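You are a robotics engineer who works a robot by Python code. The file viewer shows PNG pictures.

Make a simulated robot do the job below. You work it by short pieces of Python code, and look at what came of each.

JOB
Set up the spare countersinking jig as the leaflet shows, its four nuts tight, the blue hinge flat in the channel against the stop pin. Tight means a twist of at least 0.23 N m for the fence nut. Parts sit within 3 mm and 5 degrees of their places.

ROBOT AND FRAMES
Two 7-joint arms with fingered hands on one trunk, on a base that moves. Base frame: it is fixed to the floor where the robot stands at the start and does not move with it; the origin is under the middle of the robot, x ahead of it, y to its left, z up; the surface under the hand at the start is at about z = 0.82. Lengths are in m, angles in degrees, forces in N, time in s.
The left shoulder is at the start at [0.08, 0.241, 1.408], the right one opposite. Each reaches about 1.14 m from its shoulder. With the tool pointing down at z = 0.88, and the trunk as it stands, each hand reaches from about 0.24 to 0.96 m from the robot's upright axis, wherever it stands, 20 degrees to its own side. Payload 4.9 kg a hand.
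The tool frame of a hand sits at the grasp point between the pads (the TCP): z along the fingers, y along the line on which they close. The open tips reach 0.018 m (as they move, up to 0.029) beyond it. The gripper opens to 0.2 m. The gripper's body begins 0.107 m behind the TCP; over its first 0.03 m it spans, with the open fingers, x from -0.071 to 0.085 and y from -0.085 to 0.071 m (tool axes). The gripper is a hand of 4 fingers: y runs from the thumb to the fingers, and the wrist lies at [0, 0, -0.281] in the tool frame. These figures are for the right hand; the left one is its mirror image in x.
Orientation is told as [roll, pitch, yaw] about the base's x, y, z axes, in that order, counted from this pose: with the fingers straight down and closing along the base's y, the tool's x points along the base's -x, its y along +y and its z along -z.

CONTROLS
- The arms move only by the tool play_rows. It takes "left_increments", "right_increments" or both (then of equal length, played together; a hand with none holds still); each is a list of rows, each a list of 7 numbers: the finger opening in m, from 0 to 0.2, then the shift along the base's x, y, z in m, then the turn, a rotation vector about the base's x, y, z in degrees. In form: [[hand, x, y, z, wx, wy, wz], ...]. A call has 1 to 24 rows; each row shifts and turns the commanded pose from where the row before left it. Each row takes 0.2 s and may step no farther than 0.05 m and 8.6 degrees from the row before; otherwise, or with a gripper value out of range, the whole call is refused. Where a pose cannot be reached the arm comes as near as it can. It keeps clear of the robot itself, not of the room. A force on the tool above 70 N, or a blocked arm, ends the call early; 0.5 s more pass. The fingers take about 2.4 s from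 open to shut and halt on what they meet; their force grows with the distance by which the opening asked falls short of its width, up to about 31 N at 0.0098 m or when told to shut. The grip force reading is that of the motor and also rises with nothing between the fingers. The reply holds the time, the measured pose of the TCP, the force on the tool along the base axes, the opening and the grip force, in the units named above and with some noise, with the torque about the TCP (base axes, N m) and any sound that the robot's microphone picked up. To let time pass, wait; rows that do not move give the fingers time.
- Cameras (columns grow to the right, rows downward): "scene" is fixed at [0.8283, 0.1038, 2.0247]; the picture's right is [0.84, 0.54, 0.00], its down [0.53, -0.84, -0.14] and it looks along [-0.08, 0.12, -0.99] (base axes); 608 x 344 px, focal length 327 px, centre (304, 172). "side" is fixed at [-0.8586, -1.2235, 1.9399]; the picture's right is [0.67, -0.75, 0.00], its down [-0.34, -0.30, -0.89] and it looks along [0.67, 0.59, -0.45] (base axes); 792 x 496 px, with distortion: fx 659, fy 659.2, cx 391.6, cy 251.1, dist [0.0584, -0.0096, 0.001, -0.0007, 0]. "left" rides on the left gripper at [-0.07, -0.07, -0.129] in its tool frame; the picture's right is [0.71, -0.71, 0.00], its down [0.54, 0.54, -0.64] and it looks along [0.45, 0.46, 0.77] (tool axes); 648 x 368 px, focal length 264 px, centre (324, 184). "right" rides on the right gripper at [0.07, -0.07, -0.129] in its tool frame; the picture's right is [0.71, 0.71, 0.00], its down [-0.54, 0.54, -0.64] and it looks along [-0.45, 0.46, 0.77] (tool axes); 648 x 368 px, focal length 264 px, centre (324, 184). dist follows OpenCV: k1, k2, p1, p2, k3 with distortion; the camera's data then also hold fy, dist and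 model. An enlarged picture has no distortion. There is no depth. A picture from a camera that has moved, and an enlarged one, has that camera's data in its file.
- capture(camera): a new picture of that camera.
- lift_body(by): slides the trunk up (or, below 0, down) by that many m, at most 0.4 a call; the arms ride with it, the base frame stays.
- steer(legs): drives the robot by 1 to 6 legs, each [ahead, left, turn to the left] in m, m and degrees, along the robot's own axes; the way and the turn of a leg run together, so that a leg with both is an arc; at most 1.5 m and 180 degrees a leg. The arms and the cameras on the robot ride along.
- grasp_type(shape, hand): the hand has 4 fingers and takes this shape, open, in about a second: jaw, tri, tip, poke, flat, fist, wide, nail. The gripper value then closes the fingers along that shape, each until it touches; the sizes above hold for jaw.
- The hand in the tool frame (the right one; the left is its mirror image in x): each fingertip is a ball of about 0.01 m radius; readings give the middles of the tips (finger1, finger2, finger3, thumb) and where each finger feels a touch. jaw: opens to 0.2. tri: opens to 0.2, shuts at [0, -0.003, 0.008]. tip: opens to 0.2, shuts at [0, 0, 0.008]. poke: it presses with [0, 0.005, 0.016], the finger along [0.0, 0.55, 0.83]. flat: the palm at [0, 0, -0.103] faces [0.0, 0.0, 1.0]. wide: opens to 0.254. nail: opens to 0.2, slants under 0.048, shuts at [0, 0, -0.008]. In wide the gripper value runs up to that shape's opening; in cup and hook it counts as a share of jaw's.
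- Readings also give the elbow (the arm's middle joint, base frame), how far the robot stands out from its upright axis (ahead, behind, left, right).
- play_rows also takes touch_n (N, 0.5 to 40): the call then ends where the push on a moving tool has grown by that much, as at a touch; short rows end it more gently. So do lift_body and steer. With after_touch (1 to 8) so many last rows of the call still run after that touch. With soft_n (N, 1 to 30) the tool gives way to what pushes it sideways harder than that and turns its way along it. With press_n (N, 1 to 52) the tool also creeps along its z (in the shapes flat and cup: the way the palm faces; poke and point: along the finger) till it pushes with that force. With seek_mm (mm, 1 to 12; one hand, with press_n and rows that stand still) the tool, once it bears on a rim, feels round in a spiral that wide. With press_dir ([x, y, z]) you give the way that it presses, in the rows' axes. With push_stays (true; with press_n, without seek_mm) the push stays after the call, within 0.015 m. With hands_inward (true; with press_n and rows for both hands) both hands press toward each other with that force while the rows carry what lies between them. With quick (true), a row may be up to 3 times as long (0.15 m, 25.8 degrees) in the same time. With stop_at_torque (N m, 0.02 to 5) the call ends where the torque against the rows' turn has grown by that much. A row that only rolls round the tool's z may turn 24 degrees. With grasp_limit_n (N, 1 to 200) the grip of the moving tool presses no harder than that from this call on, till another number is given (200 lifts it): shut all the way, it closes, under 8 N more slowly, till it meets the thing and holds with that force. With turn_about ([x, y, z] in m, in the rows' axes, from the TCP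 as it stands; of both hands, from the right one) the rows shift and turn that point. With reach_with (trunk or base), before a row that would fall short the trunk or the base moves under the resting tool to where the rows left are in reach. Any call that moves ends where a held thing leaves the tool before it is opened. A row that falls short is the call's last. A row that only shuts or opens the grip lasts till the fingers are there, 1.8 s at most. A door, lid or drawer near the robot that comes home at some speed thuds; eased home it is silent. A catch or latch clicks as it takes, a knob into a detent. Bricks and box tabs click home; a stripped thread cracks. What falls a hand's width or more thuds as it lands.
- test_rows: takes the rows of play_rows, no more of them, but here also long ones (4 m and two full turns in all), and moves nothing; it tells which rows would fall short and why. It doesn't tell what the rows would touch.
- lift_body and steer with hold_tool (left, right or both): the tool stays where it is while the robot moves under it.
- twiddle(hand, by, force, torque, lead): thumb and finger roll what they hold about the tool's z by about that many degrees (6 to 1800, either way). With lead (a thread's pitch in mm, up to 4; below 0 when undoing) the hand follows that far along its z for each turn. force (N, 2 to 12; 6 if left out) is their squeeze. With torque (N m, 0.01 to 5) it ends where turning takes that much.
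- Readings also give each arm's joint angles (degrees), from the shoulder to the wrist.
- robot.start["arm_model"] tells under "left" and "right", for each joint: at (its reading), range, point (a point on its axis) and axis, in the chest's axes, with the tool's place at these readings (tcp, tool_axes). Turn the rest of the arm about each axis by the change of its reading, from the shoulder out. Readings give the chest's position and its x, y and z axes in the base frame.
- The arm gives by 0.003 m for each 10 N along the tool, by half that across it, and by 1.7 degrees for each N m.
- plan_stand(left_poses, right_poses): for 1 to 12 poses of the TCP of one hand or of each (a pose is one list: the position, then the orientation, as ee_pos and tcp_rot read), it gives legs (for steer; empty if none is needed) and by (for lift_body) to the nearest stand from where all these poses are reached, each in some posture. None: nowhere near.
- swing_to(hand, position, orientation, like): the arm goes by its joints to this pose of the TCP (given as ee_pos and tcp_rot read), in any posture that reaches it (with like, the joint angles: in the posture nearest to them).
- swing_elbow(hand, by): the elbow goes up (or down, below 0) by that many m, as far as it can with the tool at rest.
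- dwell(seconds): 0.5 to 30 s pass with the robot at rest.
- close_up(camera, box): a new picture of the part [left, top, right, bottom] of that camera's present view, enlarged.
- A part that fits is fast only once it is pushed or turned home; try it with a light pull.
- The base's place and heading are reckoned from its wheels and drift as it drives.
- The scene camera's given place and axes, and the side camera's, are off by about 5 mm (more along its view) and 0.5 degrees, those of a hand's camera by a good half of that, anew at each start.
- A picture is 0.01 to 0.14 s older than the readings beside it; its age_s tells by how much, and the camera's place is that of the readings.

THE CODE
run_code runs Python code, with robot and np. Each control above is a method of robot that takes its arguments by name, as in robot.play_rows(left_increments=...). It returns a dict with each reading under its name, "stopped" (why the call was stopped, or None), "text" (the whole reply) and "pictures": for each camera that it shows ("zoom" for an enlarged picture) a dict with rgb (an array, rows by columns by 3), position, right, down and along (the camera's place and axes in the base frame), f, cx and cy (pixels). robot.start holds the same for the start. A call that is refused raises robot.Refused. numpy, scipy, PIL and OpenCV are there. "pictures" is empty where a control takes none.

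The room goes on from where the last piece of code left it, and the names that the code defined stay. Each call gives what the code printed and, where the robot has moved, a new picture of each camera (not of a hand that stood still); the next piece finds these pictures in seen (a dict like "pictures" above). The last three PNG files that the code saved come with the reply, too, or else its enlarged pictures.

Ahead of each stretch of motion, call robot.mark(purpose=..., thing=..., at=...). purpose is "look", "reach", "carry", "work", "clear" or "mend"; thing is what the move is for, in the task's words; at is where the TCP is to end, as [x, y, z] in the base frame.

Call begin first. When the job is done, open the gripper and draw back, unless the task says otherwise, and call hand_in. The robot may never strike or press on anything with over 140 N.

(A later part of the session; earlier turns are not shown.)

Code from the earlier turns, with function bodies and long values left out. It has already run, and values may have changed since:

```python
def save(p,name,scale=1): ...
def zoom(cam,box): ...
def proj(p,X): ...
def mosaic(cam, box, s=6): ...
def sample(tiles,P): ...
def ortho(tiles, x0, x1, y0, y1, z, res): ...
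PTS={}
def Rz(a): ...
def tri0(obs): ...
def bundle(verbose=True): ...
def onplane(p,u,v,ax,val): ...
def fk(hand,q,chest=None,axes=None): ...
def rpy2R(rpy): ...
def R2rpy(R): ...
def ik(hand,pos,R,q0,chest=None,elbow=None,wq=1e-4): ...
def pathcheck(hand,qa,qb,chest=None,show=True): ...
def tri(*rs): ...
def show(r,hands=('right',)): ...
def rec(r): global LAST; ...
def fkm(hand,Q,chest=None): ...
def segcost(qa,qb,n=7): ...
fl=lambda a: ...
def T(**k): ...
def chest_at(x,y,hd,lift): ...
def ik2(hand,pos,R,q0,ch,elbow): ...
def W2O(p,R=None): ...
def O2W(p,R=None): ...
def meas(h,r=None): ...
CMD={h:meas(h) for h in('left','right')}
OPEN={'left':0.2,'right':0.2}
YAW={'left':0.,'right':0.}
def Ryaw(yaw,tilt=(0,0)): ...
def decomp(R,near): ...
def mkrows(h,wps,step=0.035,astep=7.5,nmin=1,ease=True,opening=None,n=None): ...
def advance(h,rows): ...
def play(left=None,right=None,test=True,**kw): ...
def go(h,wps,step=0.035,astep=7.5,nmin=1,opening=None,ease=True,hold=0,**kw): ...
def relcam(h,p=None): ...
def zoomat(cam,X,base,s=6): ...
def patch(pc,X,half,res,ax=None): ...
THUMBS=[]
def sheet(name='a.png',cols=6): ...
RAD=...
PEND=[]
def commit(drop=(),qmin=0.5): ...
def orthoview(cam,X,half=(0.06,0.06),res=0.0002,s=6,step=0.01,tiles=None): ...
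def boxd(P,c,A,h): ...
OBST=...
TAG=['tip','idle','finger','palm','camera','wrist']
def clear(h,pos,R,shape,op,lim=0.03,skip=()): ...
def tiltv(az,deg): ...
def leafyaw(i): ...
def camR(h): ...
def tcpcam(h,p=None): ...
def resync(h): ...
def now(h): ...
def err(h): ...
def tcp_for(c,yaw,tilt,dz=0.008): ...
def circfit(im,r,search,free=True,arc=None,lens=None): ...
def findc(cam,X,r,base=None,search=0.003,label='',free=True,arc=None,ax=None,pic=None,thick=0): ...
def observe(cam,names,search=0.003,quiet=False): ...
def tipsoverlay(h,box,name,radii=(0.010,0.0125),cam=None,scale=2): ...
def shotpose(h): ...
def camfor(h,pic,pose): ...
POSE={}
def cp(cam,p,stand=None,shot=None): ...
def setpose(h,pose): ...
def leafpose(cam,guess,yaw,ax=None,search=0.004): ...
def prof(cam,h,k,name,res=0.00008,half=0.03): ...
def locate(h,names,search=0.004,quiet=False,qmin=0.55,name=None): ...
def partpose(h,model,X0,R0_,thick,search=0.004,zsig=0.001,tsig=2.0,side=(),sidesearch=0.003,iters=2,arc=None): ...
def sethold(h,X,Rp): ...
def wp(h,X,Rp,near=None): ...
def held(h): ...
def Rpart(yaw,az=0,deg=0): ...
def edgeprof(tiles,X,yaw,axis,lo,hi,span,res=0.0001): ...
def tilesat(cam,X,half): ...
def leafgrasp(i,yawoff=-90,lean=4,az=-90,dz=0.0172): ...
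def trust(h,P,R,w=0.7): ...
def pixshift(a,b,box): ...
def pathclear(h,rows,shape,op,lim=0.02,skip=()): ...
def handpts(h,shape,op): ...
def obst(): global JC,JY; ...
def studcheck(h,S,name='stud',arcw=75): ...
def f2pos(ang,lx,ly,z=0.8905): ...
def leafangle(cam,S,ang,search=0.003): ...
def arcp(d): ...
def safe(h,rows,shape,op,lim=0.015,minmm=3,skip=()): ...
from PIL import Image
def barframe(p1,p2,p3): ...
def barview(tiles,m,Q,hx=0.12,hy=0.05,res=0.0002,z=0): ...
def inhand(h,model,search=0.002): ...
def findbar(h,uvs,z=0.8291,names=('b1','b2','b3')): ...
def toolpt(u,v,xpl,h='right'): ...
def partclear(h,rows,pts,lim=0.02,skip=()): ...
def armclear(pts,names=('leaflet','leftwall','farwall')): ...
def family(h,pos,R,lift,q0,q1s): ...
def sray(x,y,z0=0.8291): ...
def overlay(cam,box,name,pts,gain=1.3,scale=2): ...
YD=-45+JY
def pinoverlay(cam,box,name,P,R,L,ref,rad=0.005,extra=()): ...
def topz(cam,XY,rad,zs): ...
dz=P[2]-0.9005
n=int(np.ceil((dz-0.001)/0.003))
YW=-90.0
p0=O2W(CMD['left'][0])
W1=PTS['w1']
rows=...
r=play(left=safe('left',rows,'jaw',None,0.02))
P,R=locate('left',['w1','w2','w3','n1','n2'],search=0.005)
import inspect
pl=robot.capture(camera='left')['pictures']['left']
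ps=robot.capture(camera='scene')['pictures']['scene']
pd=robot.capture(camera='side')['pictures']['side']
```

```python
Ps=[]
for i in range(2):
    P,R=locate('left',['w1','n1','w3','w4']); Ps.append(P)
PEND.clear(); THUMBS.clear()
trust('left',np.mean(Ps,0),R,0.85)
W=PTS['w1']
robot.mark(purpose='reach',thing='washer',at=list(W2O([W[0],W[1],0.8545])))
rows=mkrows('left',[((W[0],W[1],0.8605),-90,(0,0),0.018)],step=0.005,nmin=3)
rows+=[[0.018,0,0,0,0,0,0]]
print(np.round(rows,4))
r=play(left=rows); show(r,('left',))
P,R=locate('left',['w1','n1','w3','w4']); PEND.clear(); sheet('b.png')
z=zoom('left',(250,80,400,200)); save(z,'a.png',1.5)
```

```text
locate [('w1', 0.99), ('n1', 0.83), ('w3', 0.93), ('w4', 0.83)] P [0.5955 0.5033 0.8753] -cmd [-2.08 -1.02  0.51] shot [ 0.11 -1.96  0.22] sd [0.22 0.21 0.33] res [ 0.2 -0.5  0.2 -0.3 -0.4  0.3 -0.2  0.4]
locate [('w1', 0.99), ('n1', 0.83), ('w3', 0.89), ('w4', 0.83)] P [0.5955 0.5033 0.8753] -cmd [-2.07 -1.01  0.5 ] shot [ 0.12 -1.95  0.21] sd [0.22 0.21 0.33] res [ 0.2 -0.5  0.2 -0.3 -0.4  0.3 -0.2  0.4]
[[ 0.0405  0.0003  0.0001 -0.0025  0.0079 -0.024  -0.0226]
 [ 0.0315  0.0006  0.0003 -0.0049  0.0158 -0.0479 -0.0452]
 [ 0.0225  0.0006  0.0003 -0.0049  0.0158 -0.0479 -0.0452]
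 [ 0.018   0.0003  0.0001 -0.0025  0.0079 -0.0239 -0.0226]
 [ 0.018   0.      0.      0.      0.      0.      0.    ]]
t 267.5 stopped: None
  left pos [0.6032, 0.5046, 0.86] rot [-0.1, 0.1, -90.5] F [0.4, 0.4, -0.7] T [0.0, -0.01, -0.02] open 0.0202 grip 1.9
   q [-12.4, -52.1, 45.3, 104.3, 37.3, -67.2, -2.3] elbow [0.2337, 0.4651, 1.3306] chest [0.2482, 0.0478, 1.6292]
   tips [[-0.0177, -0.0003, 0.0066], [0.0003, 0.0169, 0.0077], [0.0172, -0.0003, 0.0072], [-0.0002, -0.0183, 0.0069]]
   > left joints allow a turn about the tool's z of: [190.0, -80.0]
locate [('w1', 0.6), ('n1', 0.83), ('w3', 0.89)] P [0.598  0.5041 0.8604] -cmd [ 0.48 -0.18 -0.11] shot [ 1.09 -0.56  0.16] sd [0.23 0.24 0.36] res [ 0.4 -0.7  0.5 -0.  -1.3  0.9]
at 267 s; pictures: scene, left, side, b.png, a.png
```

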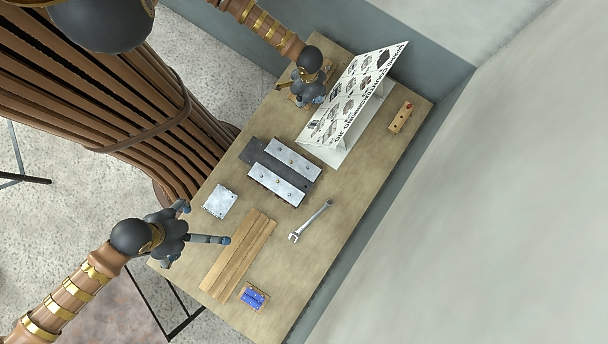

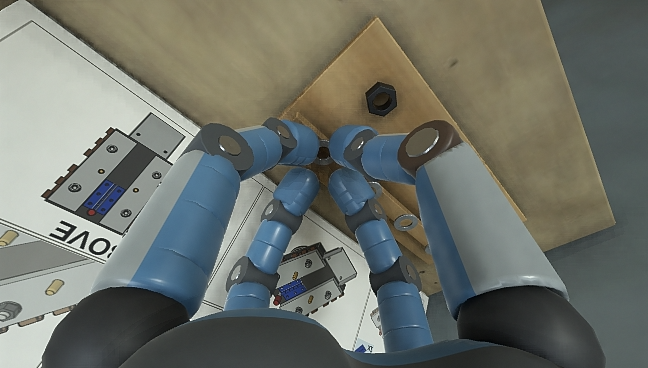

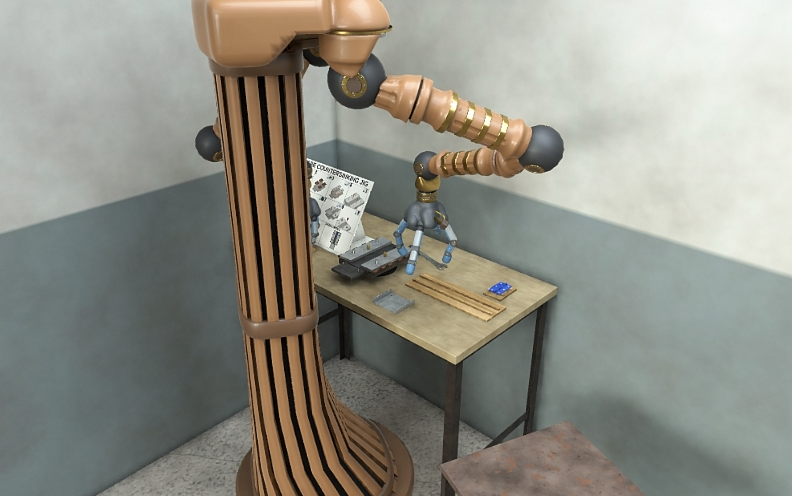

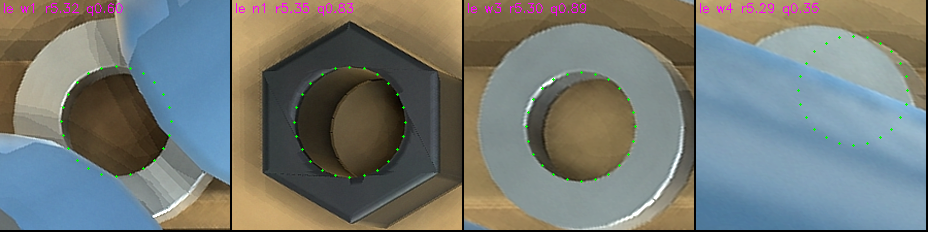

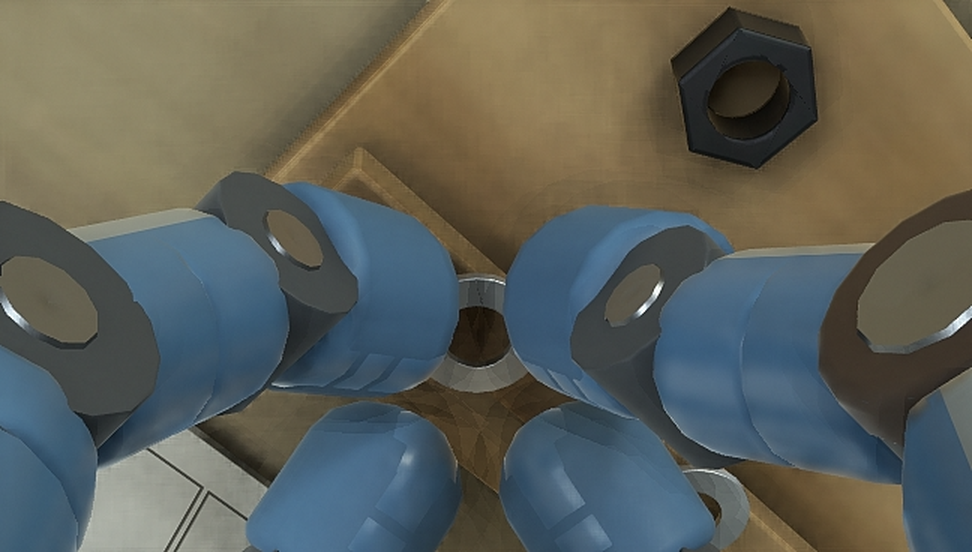

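```python
rows=[[0.018,0,0,-0.002,0,0,0]]*2+[[0.018,0,0,-0.001,0,0,0]]*6
r=play(left=rows,touch_n=2.5); show(r,('left',))
print(now('left')[0])
P,R=locate('left',['n1','w3','w1']); PEND.clear(); THUMBS.clear()
z=zoom('left',(270,110,380,200)); save(z,'a.png',1.5)
```

```text
t 269.0 stopped: stopped in row 5 (left hand): the force on the tool changed by as much as was asked; the commanded pose now lies on the row's line, as far along as the tool got
  left pos [0.6036, 0.5058, 0.8545] rot [0.0, 0.1, -90.3] F [0.3, 0.2, -0.1] T [-0.04, 0.02, -0.01] open 0.0175 grip 0.1
   q [-12.6, -51.7, 45.2, 103.5, 37.2, -66.8, -2.6] elbow [0.2387, 0.464, 1.3285] chest [0.2482, 0.0478, 1.6292]
   tips [[-0.0179, 0.0001, 0.0073], [-0.0001, 0.0188, 0.0083], [0.0197, 0.0007, 0.008], [-0.0002, -0.0173, 0.008]]
   > left joints allow a turn about the tool's z of: [190.0, -80.0]
   > stopped in row 5 (left hand): the force on the tool changed by as much as was asked; the commanded pose now lies on the row's line, as far along as the tool got
[0.5981 0.5059 0.8543]
locate [('n1', 0.86), ('w3', 0.89), ('w1', 0.71)] P [0.5981 0.5051 0.8554] -cmd [ 0.05 -0.8   1.04] shot [ 0.64 -1.21  0.92] sd [0.22 0.23 0.37] res [ 0.1 -0.3 -0.6  1.1  0.2 -0.6]
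at 269 s; pictures: scene, left, side, a.png
```

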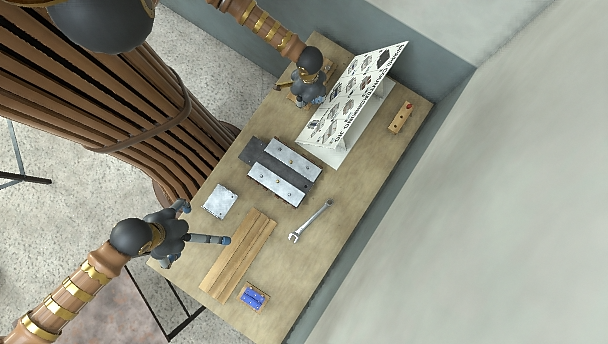

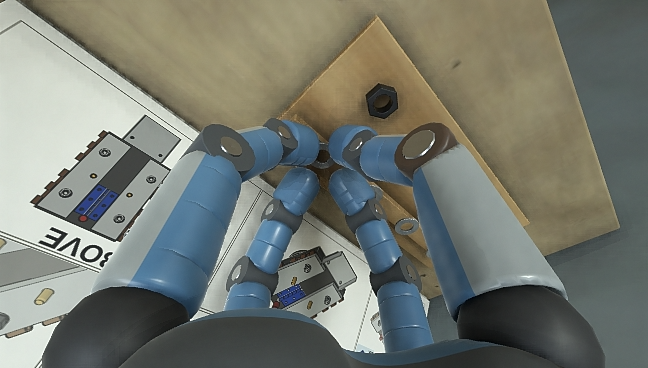

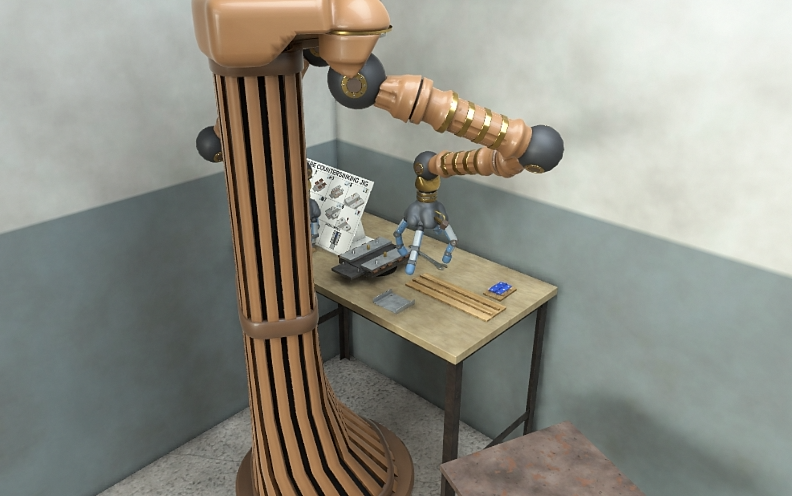

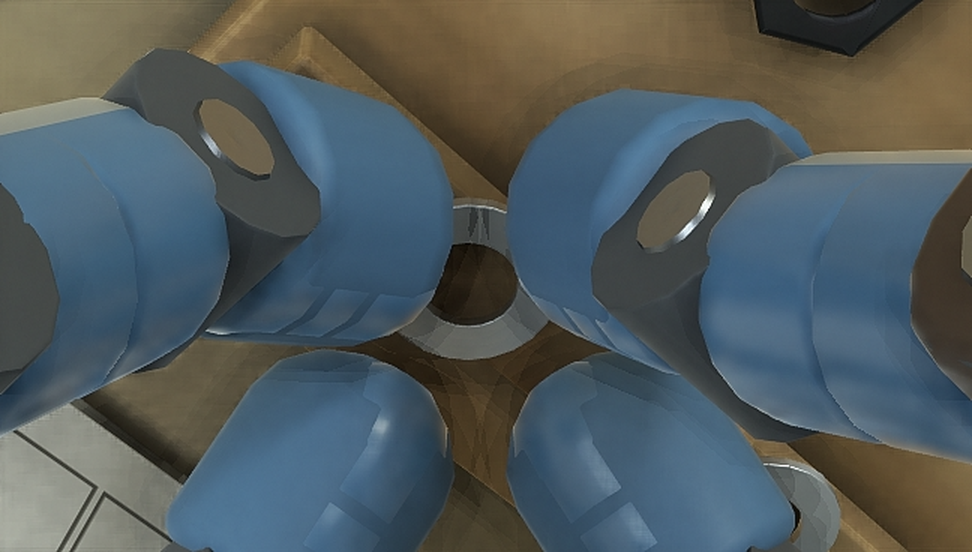

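```python
r=play(left=[[0.0,0,0,0,0,0,0]]*3,press_n=2,grasp_limit_n=5); show(r,('left',))
print(now('left')[0])
z=zoom('left',(270,110,380,200)); save(z,'a.png',1.5)
```

```text
t 270.7 stopped: None
  left pos [0.6032, 0.5045, 0.8573] rot [0.0, 0.0, -90.4] F [0.2, 0.3, 2.2] T [0.0, 0.04, -0.03] open 0.0 grip 5.1
   q [-12.5, -51.9, 45.3, 103.8, 37.3, -67.0, -2.5] elbow [0.2348, 0.4642, 1.3326] chest [0.248, 0.0475, 1.6292]
   tips [[-0.0115, 0.0018, 0.0102], [0.0002, 0.0116, 0.0101], [0.0117, 0.0007, 0.01], [-0.0003, -0.0092, 0.0104]]
   > left_mean force: [-0.11, 0.11, 2.38]
   > right_mean force: [-0.03, 0.02, 0.35]
   > left joints allow a turn about the tool's z of: [190.0, -80.0]
[0.5989 0.5052 0.8577]
at 271 s; pictures: scene, left, side, a.png
```

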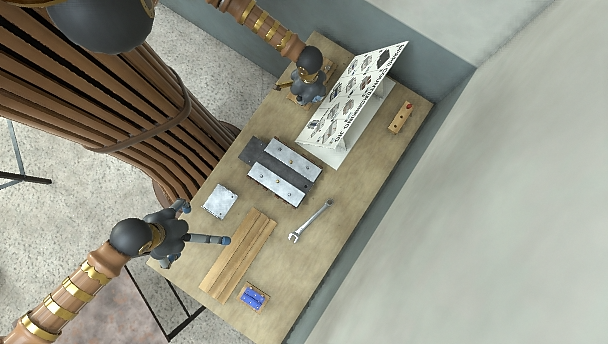

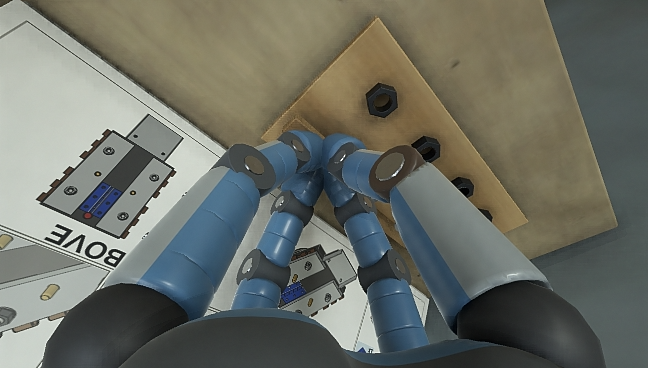

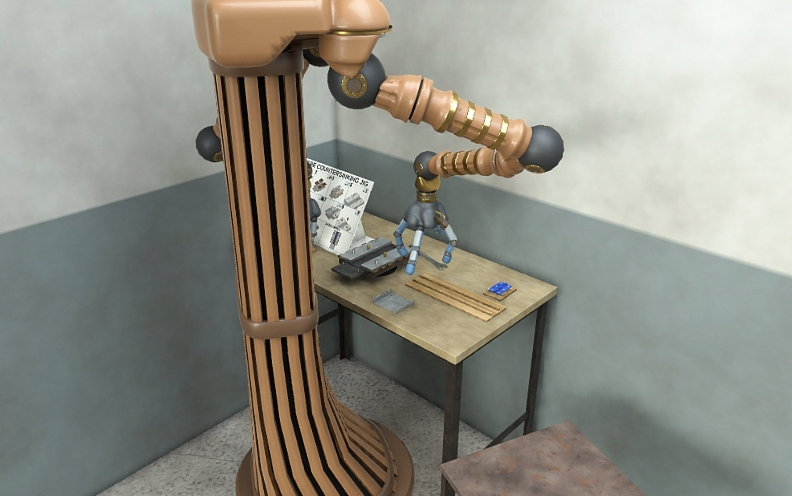

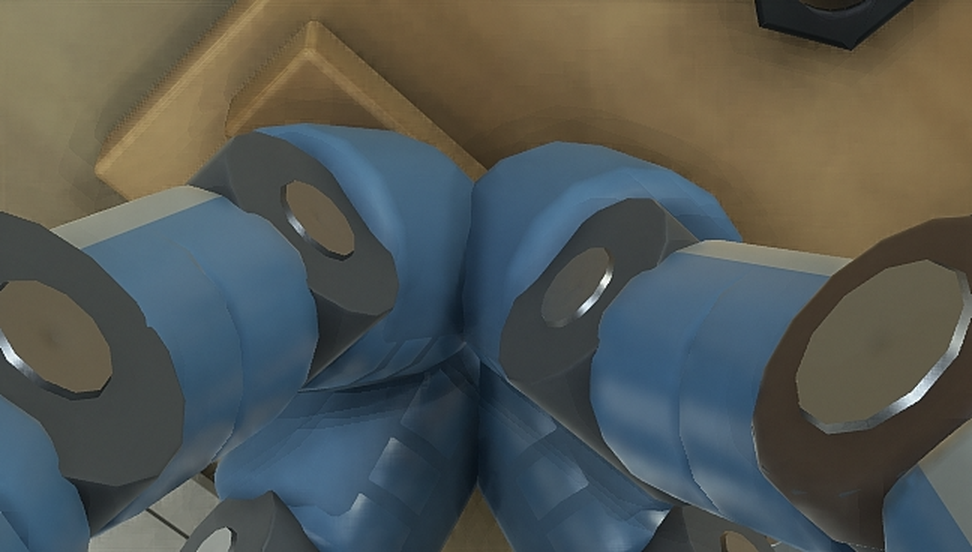

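```python
print(r['text'])
z=zoom('scene',(285,70,335,115)); save(z,'a.png',1.5)
pr=robot.capture(camera='right')['pictures']['right']; save(pr,'b.png',2)
print(proj(cp('right',pr),PTS['w1']))
```

```text
t: 270.7
left_ee_pos: [0.6032, 0.5045, 0.8573]
left_tcp_rot: [0.0, 0.0, -90.4]
left_contact_force: [0.2, 0.3, 2.2]
left_mean force: [-0.11, 0.11, 2.38]
left_ft_torque: [0.0, 0.04, -0.03]
left_opening: 0.0
left_finger_force: 5.1
left_shape: jaw
left_fingertips: [[-0.0115, 0.0018, 0.0102], [0.0002, 0.0116, 0.0101], [0.0117, 0.0007, 0.01], [-0.0003, -0.0092, 0.0104]]
left_joint angles: [-12.5, -51.9, 45.3, 103.8, 37.3, -67.0, -2.5]
left_elbow: [0.2348, 0.4642, 1.3326]
right_ee_pos: [0.5387, -0.1193, 1.0403]
right_tcp_rot: [0.5, -0.2, 21.3]
right_contact_force: [-0.1, 0.5, 0.4]
right_mean force: [-0.03, 0.02, 0.35]
right_ft_torque: [-0.01, -0.01, 0.05]
right_opening: 0.1097
right_finger_force: 0.0
right_shape: tip
right_fingertips: [[0.1456, 0.0, -0.0119], [0.0, 0.0644, 0.0081], [-0.1437, 0.0002, -0.011], [0.0002, -0.0649, 0.0085]]
right_joint angles: [17.7, 72.1, -126.5, 123.9, 53.3, -72.1, -27.3]
right_elbow: [0.4629, -0.5021, 1.4672]
left joints allow a turn about the tool's z of: [190.0, -80.0]
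trunk travel left (down, up): [-0.647, 0.193]
robot x, y, heading: [0.2445, 0.0457, -33.7]
stands out: [0.58, 0.327, 0.65, 0.418]
chest position: [0.248, 0.0475, 1.6292]
chest axes: [[0.8306, -0.5569, -0.0014], [0.5569, 0.8306, -0.0011], [0.0017, 0.0001, 1.0]]
[394.8895 301.3881]
at 271 s; pictures: a.png, b.png
```

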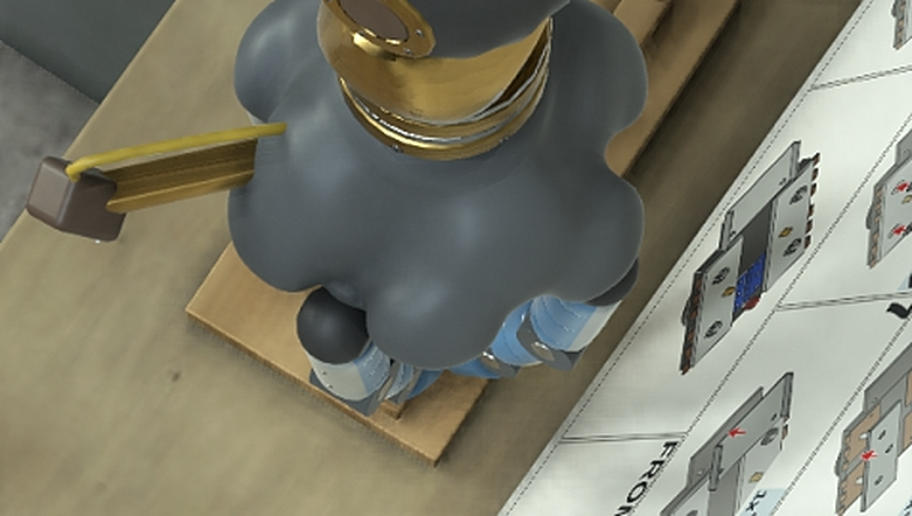

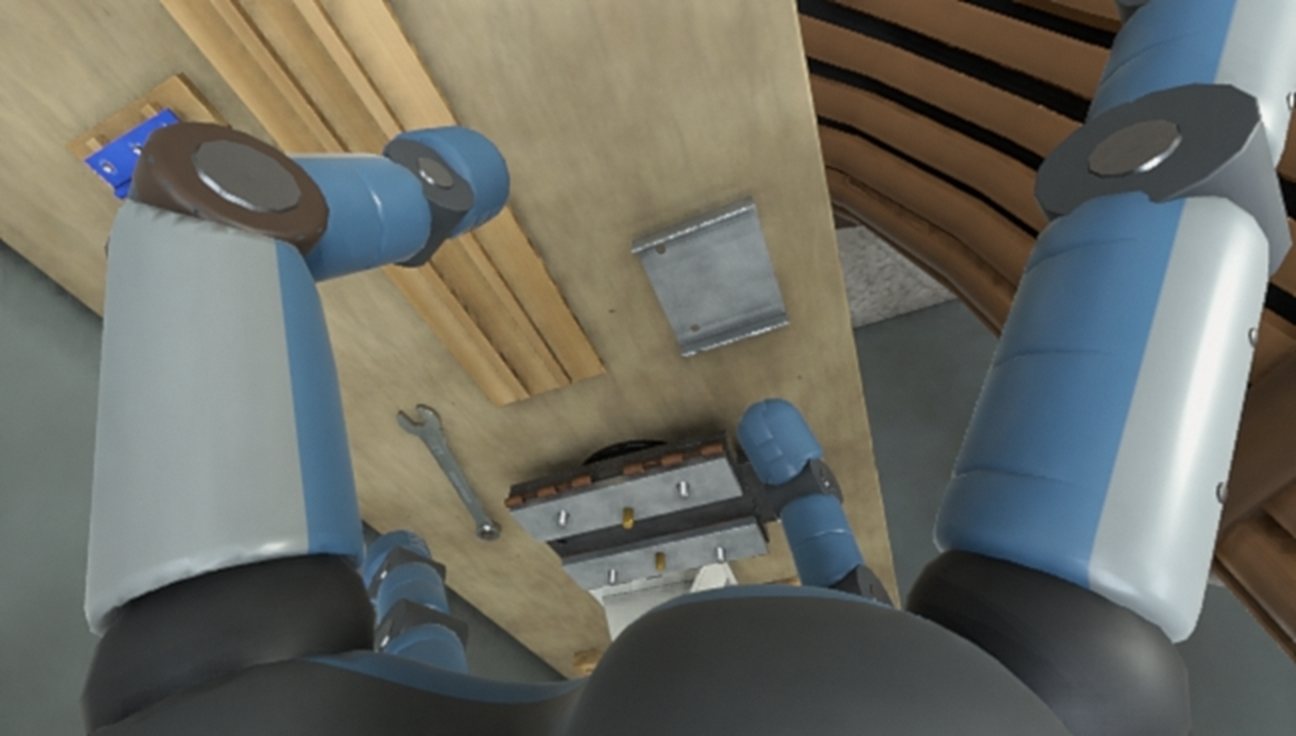

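```python
robot.mark(purpose='carry',thing='washer',at=list(W2O([PTS['sNL'][0],PTS['sNL'][1],0.905])))
r=play(left=[[0.0,0,0,0.004,0,0,0],[0.0,0,0,0.008,0,0,0],[0.0,0,0,0.008,0,0,0],[0.0,0,0,0.004,0,0,0]]); show(r,('left',))
z=zoom('left',(270,100,380,200)); save(z,'a.png',1.5)
z=zoom('scene',(285,70,335,115)); save(z,'b.png',1.5)
```

```text
t 271.8 stopped: None
  left pos [0.6034, 0.5059, 0.8804] rot [0.1, 0.0, -90.4] F [0.1, 1.8, -0.3] T [0.01, -0.03, 0.0] open 0.0 grip 4.9
   q [-11.9, -53.3, 46.0, 107.3, 38.0, -69.1, -1.9] elbow [0.2279, 0.4667, 1.3394] chest [0.2481, 0.0478, 1.6292]
   tips [[-0.0115, 0.0018, 0.0102], [0.0002, 0.0116, 0.0101], [0.0117, 0.0007, 0.01], [-0.0003, -0.0092, 0.0104]]
   > left joints allow a turn about the tool's z of: [180.0, -80.0]
at 272 s; pictures: scene, left, side, a.png, b.png
```

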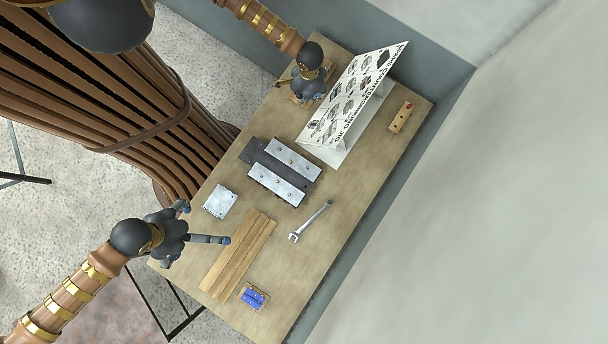

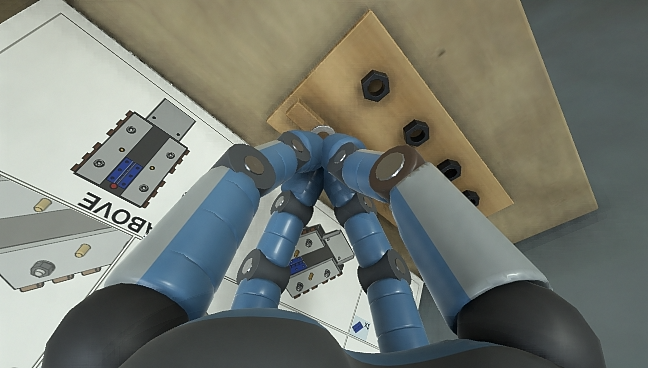

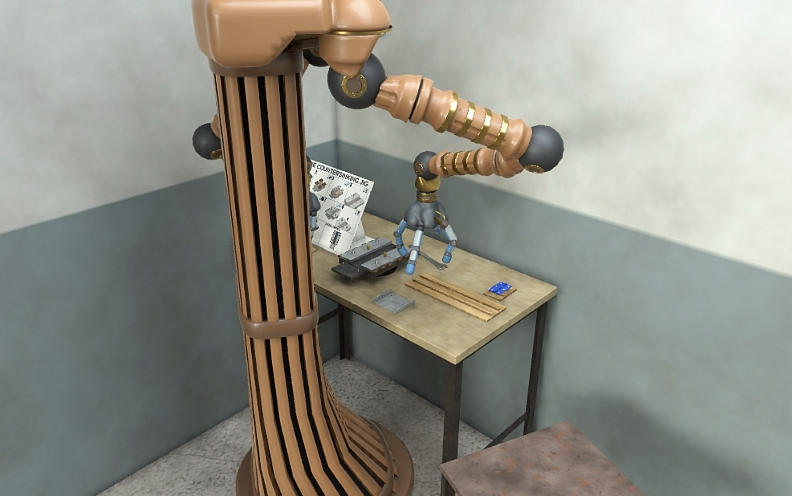

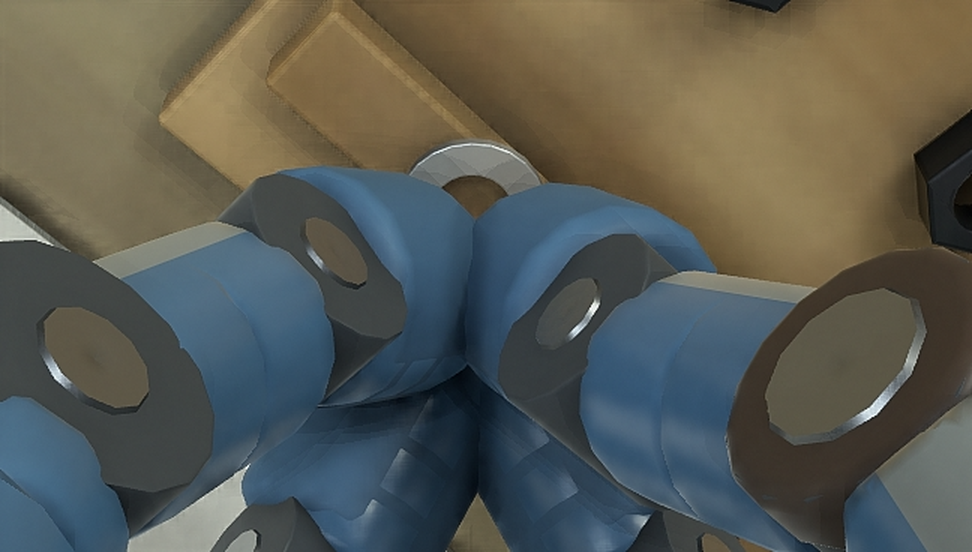

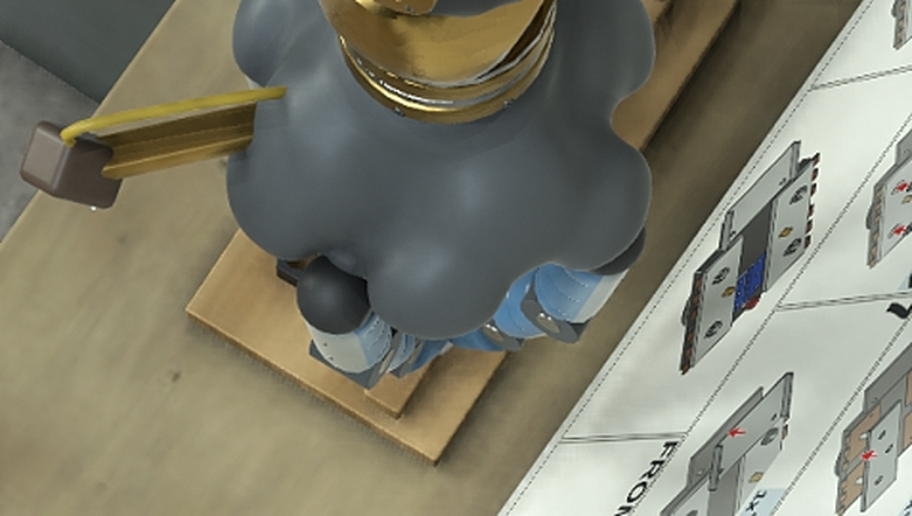

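```python
def toolray(h,u,v):
    if h=='left': o=np.array([-0.07,-0.07,-0.129]); ri=np.array([0.71,-0.71,0]); dn=np.array([0.54,0.54,-0.64]); al=np.array([0.45,0.46,0.77])
    else: o=np.array([0.07,-0.07,-0.129]); ri=np.array([0.71,0.71,0]); dn=np.array([-0.54,0.54,-0.64]); al=np.array([-0.45,0.46,0.77])
    return o,al+ri*(u-324)/264+dn*(v-184)/264
def onplane(h,u,v,ax,val):
    o,d=toolray(h,u,v); return o+d*(val-o[ax])/d[ax]
for off in(0.010,0.012):
  print('off',off)
  for lab,h,pts,ax,sg in [('jaw.045 L-finger','left',[(405/2,257/2),(525/2,230/2)],1,-1),('jaw.045 thumb','left',[(902/2,250/2),(754/2,250/2)],0,-1),
     ('jaw0 thumb','left',[(392,163),(341,155)],0,-1),('tip.11 thumb','right',[(247/2,175/2),(432/2,173/2)],0,1)]:
    print(lab,[np.round(onplane(h,u,v,ax,sg*off),4) for u,v in pts])
print({k:(np.round(v[0],3).tolist(),np.round(v[2],3).tolist()) for k,v in OBST.items()})
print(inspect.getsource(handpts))
```

```text
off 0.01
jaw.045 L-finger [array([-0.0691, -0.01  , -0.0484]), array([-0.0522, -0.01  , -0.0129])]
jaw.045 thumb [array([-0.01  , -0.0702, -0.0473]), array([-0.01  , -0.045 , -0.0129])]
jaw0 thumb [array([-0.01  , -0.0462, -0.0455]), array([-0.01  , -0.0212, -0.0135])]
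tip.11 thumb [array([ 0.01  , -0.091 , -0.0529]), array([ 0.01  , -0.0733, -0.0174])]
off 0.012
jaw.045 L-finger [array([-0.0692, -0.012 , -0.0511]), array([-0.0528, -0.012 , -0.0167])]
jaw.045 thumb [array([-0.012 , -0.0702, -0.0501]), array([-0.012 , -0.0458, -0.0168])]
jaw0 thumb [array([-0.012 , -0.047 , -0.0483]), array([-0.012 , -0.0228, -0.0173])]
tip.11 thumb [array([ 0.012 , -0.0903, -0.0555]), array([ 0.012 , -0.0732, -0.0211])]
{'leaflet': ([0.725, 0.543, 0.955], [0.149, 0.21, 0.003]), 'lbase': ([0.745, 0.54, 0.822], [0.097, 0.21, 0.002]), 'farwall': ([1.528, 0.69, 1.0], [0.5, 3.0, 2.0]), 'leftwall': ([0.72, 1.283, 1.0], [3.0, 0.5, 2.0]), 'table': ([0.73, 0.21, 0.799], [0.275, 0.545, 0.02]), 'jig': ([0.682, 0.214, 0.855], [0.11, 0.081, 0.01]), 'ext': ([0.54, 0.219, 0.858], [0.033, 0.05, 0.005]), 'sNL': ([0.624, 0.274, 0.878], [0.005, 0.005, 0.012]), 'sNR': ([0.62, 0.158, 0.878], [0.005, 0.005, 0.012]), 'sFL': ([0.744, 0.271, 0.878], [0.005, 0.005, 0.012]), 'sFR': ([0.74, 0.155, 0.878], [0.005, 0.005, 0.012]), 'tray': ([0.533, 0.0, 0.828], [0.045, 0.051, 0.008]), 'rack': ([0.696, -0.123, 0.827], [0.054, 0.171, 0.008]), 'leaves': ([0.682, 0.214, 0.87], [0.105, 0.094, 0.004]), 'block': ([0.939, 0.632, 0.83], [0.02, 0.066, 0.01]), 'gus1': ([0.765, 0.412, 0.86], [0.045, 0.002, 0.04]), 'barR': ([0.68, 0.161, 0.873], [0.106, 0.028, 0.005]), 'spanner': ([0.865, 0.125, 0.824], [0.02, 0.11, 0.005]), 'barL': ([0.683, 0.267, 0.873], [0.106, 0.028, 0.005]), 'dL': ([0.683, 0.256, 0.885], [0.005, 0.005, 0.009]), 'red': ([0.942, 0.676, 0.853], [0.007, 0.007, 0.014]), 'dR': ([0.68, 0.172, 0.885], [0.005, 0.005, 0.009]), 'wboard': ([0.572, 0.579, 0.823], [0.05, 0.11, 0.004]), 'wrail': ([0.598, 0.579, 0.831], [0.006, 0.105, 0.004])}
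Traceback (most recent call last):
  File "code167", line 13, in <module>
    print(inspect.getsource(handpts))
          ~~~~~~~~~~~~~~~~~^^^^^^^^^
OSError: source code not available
at 272 s; pictures: none, as the robot has not moved
```

```python
for sh,op in(('nail',0.03),('held',0.01),('tip',0.2)):
    S=handpts('left',sh,op); print(sh,len(S),TAG)
    for t in range(6):
        m=S[:,4]==t
        if m.any(): print('  ',TAG[t],np.round(S[m][[0,m.sum()//2,-1],:4],3).tolist())
print('change',clear('left',np.array([0.562,0.504,0.932]),Ryaw(-80),'tip',0.2,0.03))
for w in('w1','w2','w3','w4'):
    print(w,clear('left',np.array([*PTS[w][:2],0.836]),Ryaw(-80),'nail',0.03,0.015))
for s,tl in(('sNL',(0,0)),('sNR',(0,0)),('sFR',(0,0)),('sFL',tiltv(-90,4))):
    for sh in('nail','held'):
        print(s,sh,clear('left',np.array([*PTS[s][:2],0.888]),Ryaw(-31,tl),sh,0.012,0.012,skip=(s,)))
```

```text
nail 365 ['tip', 'idle', 'finger', 'palm', 'camera', 'wrist']
   tip [[0.0, 0.051, -0.021, 0.012], [0.0, -0.051, -0.021, 0.012], [0.0, -0.025, -0.008, 0.012]]
   idle [[0.055, 0.0, -0.1, 0.013], [-0.055, 0.0, -0.1, 0.013], [-0.146, 0.0, -0.013, 0.013]]
   finger [[0.0, 0.055, -0.1, 0.013], [0.0, -0.055, -0.1, 0.013], [0.0, -0.051, -0.021, 0.013]]
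   palm [[0.064, 0.0, -0.108, 0.005], [-0.064, 0.0, -0.108, 0.005], [0.063, -0.008, -0.16, 0.005]]
   camera [[-0.07, -0.07, -0.129, 0.021], [-0.055, -0.055, -0.14, 0.012], [-0.055, -0.055, -0.14, 0.012]]
   wrist [[0.0, 0.0, -0.17, 0.052], [0.0, 0.0, -0.225, 0.052], [0.0, 0.0, -0.28, 0.052]]
held 379 ['tip', 'idle', 'finger', 'palm', 'camera', 'wrist']
   tip [[0.0, 0.035, -0.017, 0.012], [0.0, -0.035, -0.017, 0.012], [0.0, -0.015, 0.008, 0.012]]
   idle [[0.055, 0.0, -0.1, 0.013], [-0.055, 0.0, -0.1, 0.013], [-0.119, 0.0, 0.006, 0.012]]
   finger [[0.0, 0.055, -0.1, 0.013], [0.0, -0.055, -0.1, 0.013], [0.0, -0.035, -0.017, 0.013]]
   palm [[0.064, 0.0, -0.108, 0.005], [-0.064, 0.0, -0.108, 0.005], [0.063, -0.008, -0.16, 0.005]]
   camera [[-0.07, -0.07, -0.129, 0.021], [-0.055, -0.055, -0.14, 0.012], [-0.055, -0.055, -0.14, 0.012]]
   wrist [[0.0, 0.0, -0.17, 0.052], [0.0, 0.0, -0.225, 0.052], [0.0, 0.0, -0.28, 0.052]]
tip 365 ['tip', 'idle', 'finger', 'palm', 'camera', 'wrist']
   tip [[0.0, 0.108, -0.017, 0.012], [0.0, -0.108, -0.017, 0.012], [0.0, -0.11, 0.008, 0.012]]
   idle [[0.055, 0.0, -0.1, 0.013], [-0.055, 0.0, -0.1, 0.013], [-0.146, 0.0, -0.013, 0.013]]
   finger [[0.0, 0.055, -0.1, 0.013], [0.0, -0.055, -0.1, 0.013], [0.0, -0.108, -0.017, 0.013]]
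   palm [[0.064, 0.0, -0.108, 0.005], [-0.064, 0.0, -0.108, 0.005], [0.063, -0.008, -0.16, 0.005]]
   camera [[-0.07, -0.07, -0.129, 0.021], [-0.055, -0.055, -0.14, 0.012], [-0.055, -0.055, -0.14, 0.012]]
   wrist [[0.0, 0.0, -0.17, 0.052], [0.0, 0.0, -0.225, 0.052], [0.0, 0.0, -0.28, 0.052]]
change [('leaflet', 'tip', 15.9), ('leaflet', 'finger', 29.2)]
w1 [('leaflet', 'finger', -8.0), ('leaflet', 'tip', 2.1), ('wboard', 'tip', 4.9), ('wrail', 'tip', 8.2), ('wboard', 'idle', 9.4), ('wrail', 'idle', 11.1), ('table', 'tip', 12.0)]
w2 [('leaflet', 'finger', -7.0), ('leaflet', 'tip', 3.2), ('wboard', 'tip', 4.9), ('wrail', 'tip', 8.2), ('wboard', 'idle', 11.1), ('table', 'tip', 12.0), ('wrail', 'idle', 14.8)]
w3 [('leaflet', 'finger', -5.9), ('leaflet', 'tip', 4.2), ('wboard', 'tip', 4.9), ('wrail', 'tip', 8.2), ('wboard', 'idle', 11.0), ('table', 'tip', 12.0), ('wrail', 'idle', 14.7)]
w4 [('leftwall', 'idle', -23.0), ('leaflet', 'finger', -4.8), ('wboard', 'tip', 4.9), ('leaflet', 'tip', 5.4), ('wrail', 'tip', 8.1), ('wboard', 'idle', 9.4), ('wrail', 'idle', 11.1), ('table', 'tip', 12.0)]
sNL nail [('barL', 'tip', 5.8), ('leaves', 'tip', 9.5)]
sNL held [('barL', 'tip', -10.2), ('leaves', 'tip', -6.5), ('leaves', 'idle', -4.5), ('jig', 'tip', 2.2), ('jig', 'idle', 4.2)]
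sNR nail [('barR', 'tip', 5.8), ('leaves', 'tip', 9.5)]
sNR held [('barR', 'tip', -10.2), ('leaves', 'tip', -6.5), ('jig', 'tip', 2.2), ('ext', 'idle', 6.9), ('leaves', 'idle', 11.1)]
sFR nail [('barR', 'tip', 5.8), ('leaves', 'tip', 9.5)]
sFR held [('barR', 'tip', -10.2), ('leaves', 'tip', -6.5), ('leaves', 'idle', -4.5), ('jig', 'tip', 2.2), ('jig', 'idle', 4.2)]
sFL nail [('leaflet', 'palm', 0.3), ('barL', 'tip', 4.8), ('leaves', 'tip', 8.5)]
sFL held [('barL', 'tip', -11.1), ('leaves', 'tip', -7.4), ('leaflet', 'palm', 0.3), ('jig', 'tip', 1.3)]
at 272 s; pictures: none, as the robot has not moved
```

```python
PA,RA=locate('left',['n1','n2','w1']); PEND.clear(); THUMBS.clear()
tilesA=[cp('left',t) for t in mosaic('left',(0,20,300,300),3)]
robot.mark(purpose='mend',thing='washer',at=list(W2O([0.562,0.504,0.932])))
TW=tiltv(190,6.5)
rows=mkrows('left',[((0.563,0.504,0.928),-80,TW,0.0)],step=0.025,nmin=3)
print(clear('left',np.array([0.563,0.504,0.928]),Ryaw(-80,TW),'tip',0.2,0.03))
r=play(left=rows)
r=rec(robot.grasp_type(shape='nail',hand='left')); OPEN['left']=0.2; show(r,('left',))
P,R=locate('left',['w1','w2','w3','w4','n1','n2','n3','n4']); PEND.clear(); sheet('a.png',8)
tilesB=[cp('left',t) for t in mosaic('left',(0,20,400,340),3)]
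```

```text
locate [('n1', 0.85), ('n2', 0.96)] P [0.5982 0.5053 0.8805] -cmd [-0.66  0.11 -1.2 ] shot [ 1.04 -0.88  0.13] sd [0.24 0.37 0.61] res [ 0.4 -0.9 -0.7  1. ]
[('leaflet', 'tip', 19.0)]
t 278.9 stopped: None
  left pos [0.5691, 0.5055, 0.9278] rot [6.5, 0.0, -81.0] F [0.1, -0.5, 0.3] T [-0.01, 0.0, 0.04] open 0.1911 grip 0.0
   q [6.2, -53.2, 45.0, 116.8, 36.0, -69.7, -4.0] elbow [0.1579, 0.3858, 1.3415] chest [0.2463, 0.048, 1.6288]
   tips [[-0.137, -0.0001, -0.0048], [0.0003, 0.1049, 0.01], [0.138, 0.0001, -0.0057], [0.0007, -0.1061, 0.0098]]
locate [('w1', 1.0), ('w2', 0.97), ('w3', 0.94), ('w4', 0.9), ('n1', 0.82), ('n2', 0.89), ('n3', 0.81), ('n4', 0.81)] P [0.5624 0.5034 0.9289] -cmd [-0.59 -0.61  0.86] shot [ 0.01 -2.14  0.63] sd [0.29 0.26 0.36] res [-1.5 -6.1  0.7  0.4  0.1  0.3 -0.2  0.4  1.4  0.2  0.2  0.7 -0.4  0.1 -0.5 -0.2]
at 279 s; pictures: scene, left, side, a.png
```

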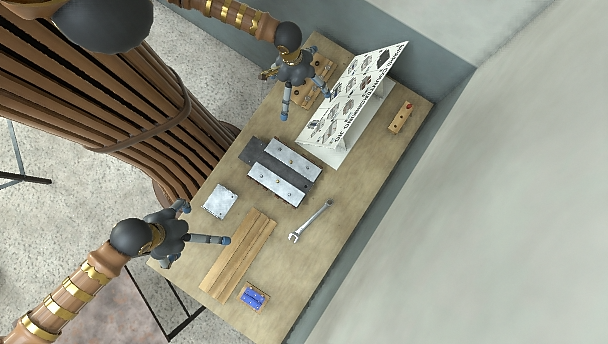

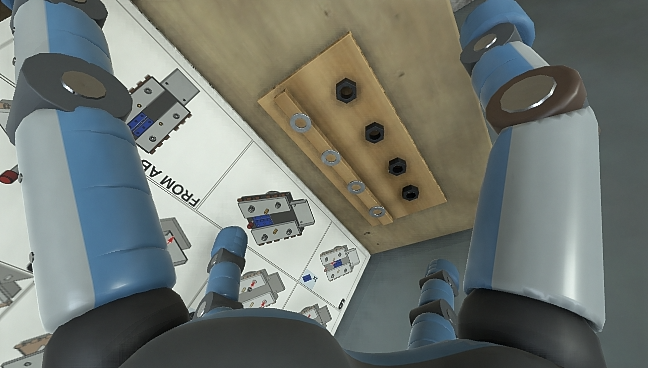

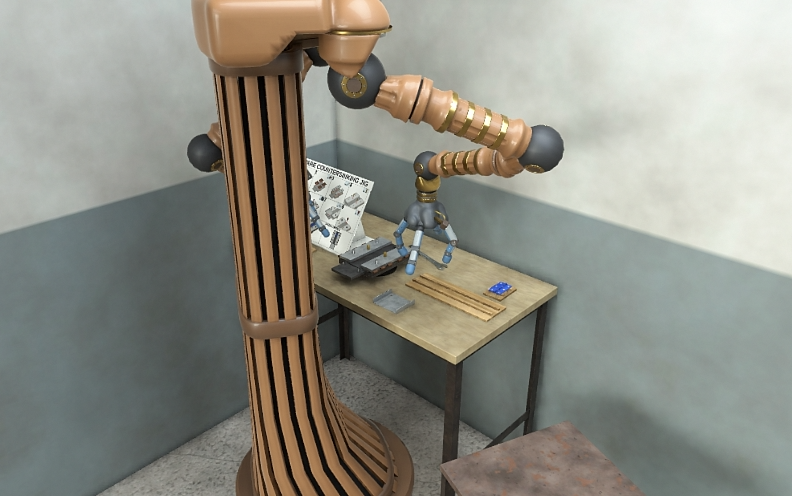

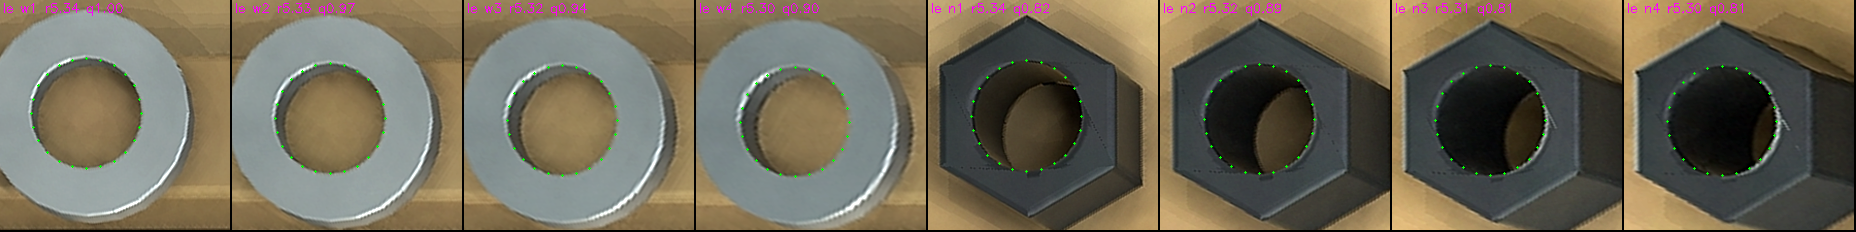

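```python
def relocate(h,refs,tgt,search=0.004,upd=True):
    P,R=locate(h,refs,search); PEND.clear()
    o=observe(h,tgt,search); PEND.clear()
    if upd:
        for n,f in o.items():
            if f['q']>0.6: PTS[n]=f['X']
    return P,R
P,R=relocate('left',['w2','w3','w4','n1','n2','n3','n4'],['w1']); THUMBS.clear()
print(PTS['w1'])
tilesB=[cp('left',t) for t in mosaic('left',(0,20,400,340),3)]
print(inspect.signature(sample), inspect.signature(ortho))
c,A,hh=OBST['leaflet']; print(c,A,hh)
def planeimg(tiles,d,s0=-0.15,s1=-0.03,t0=-0.20,t1=0.05,res=0.0003):
    s=np.arange(s1,s0,-res); t=np.arange(t1,t0,-res); S,T=np.meshgrid(s,t,indexing='ij')
    X=c+S[...,None]*A[:,0]+T[...,None]*A[:,1]+d*A[:,2]
    return X
X=planeimg(tilesA,0.003)
try:
    ia=sample(tilesA,X.reshape(-1,3)).reshape(X.shape); ib=sample(tilesB,X.reshape(-1,3)).reshape(X.shape)
    Image.fromarray(np.vstack([ia,ib]).astype(np.uint8)).save('a.png')
except Exception as e: print('err',e)
```

```text
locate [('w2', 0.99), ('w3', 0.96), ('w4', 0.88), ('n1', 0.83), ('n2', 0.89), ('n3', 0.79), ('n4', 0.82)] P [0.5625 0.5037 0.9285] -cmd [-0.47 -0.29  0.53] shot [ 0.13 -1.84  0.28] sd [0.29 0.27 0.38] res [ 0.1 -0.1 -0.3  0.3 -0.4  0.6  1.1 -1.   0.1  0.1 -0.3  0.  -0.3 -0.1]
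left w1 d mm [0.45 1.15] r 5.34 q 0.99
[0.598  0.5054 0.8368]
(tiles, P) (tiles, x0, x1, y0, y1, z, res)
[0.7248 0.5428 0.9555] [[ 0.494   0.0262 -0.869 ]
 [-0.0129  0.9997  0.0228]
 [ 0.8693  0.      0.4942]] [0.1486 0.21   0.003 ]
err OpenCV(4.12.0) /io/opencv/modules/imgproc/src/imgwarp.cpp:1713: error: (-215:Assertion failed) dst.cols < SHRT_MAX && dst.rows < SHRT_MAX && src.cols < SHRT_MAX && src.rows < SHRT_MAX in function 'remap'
at 279 s; pictures: 1376_zoom.png, 1377_zoom.png, 1378_zoom.png
```

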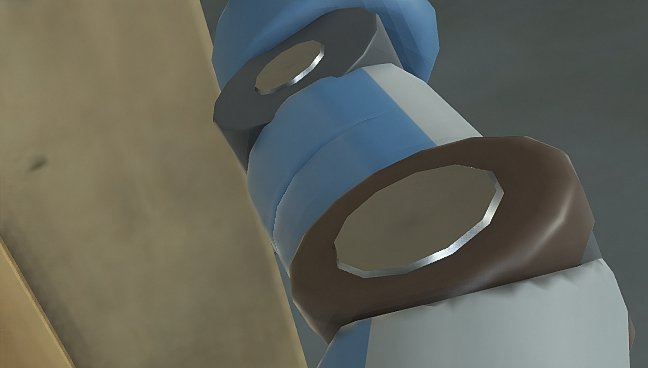

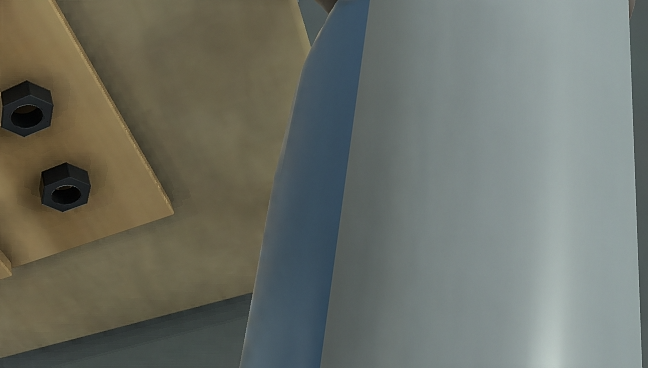

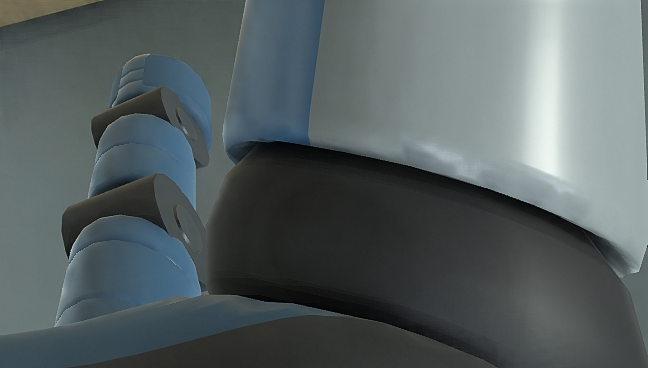

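```python
X=planeimg(tilesA,0.003)
ia=sample(tilesA,X); ib=sample(tilesB,X)
print(ia.shape)
Image.fromarray(np.vstack([ia,ib]).astype(np.uint8)).save('a.png')
print(tilesA[0]['position'],tilesB[0]['position'])
```

```text
(400, 834, 3)
[0.5279 0.4357 1.0078] [0.4903 0.421  1.0467]
at 279 s; pictures: a.png
```

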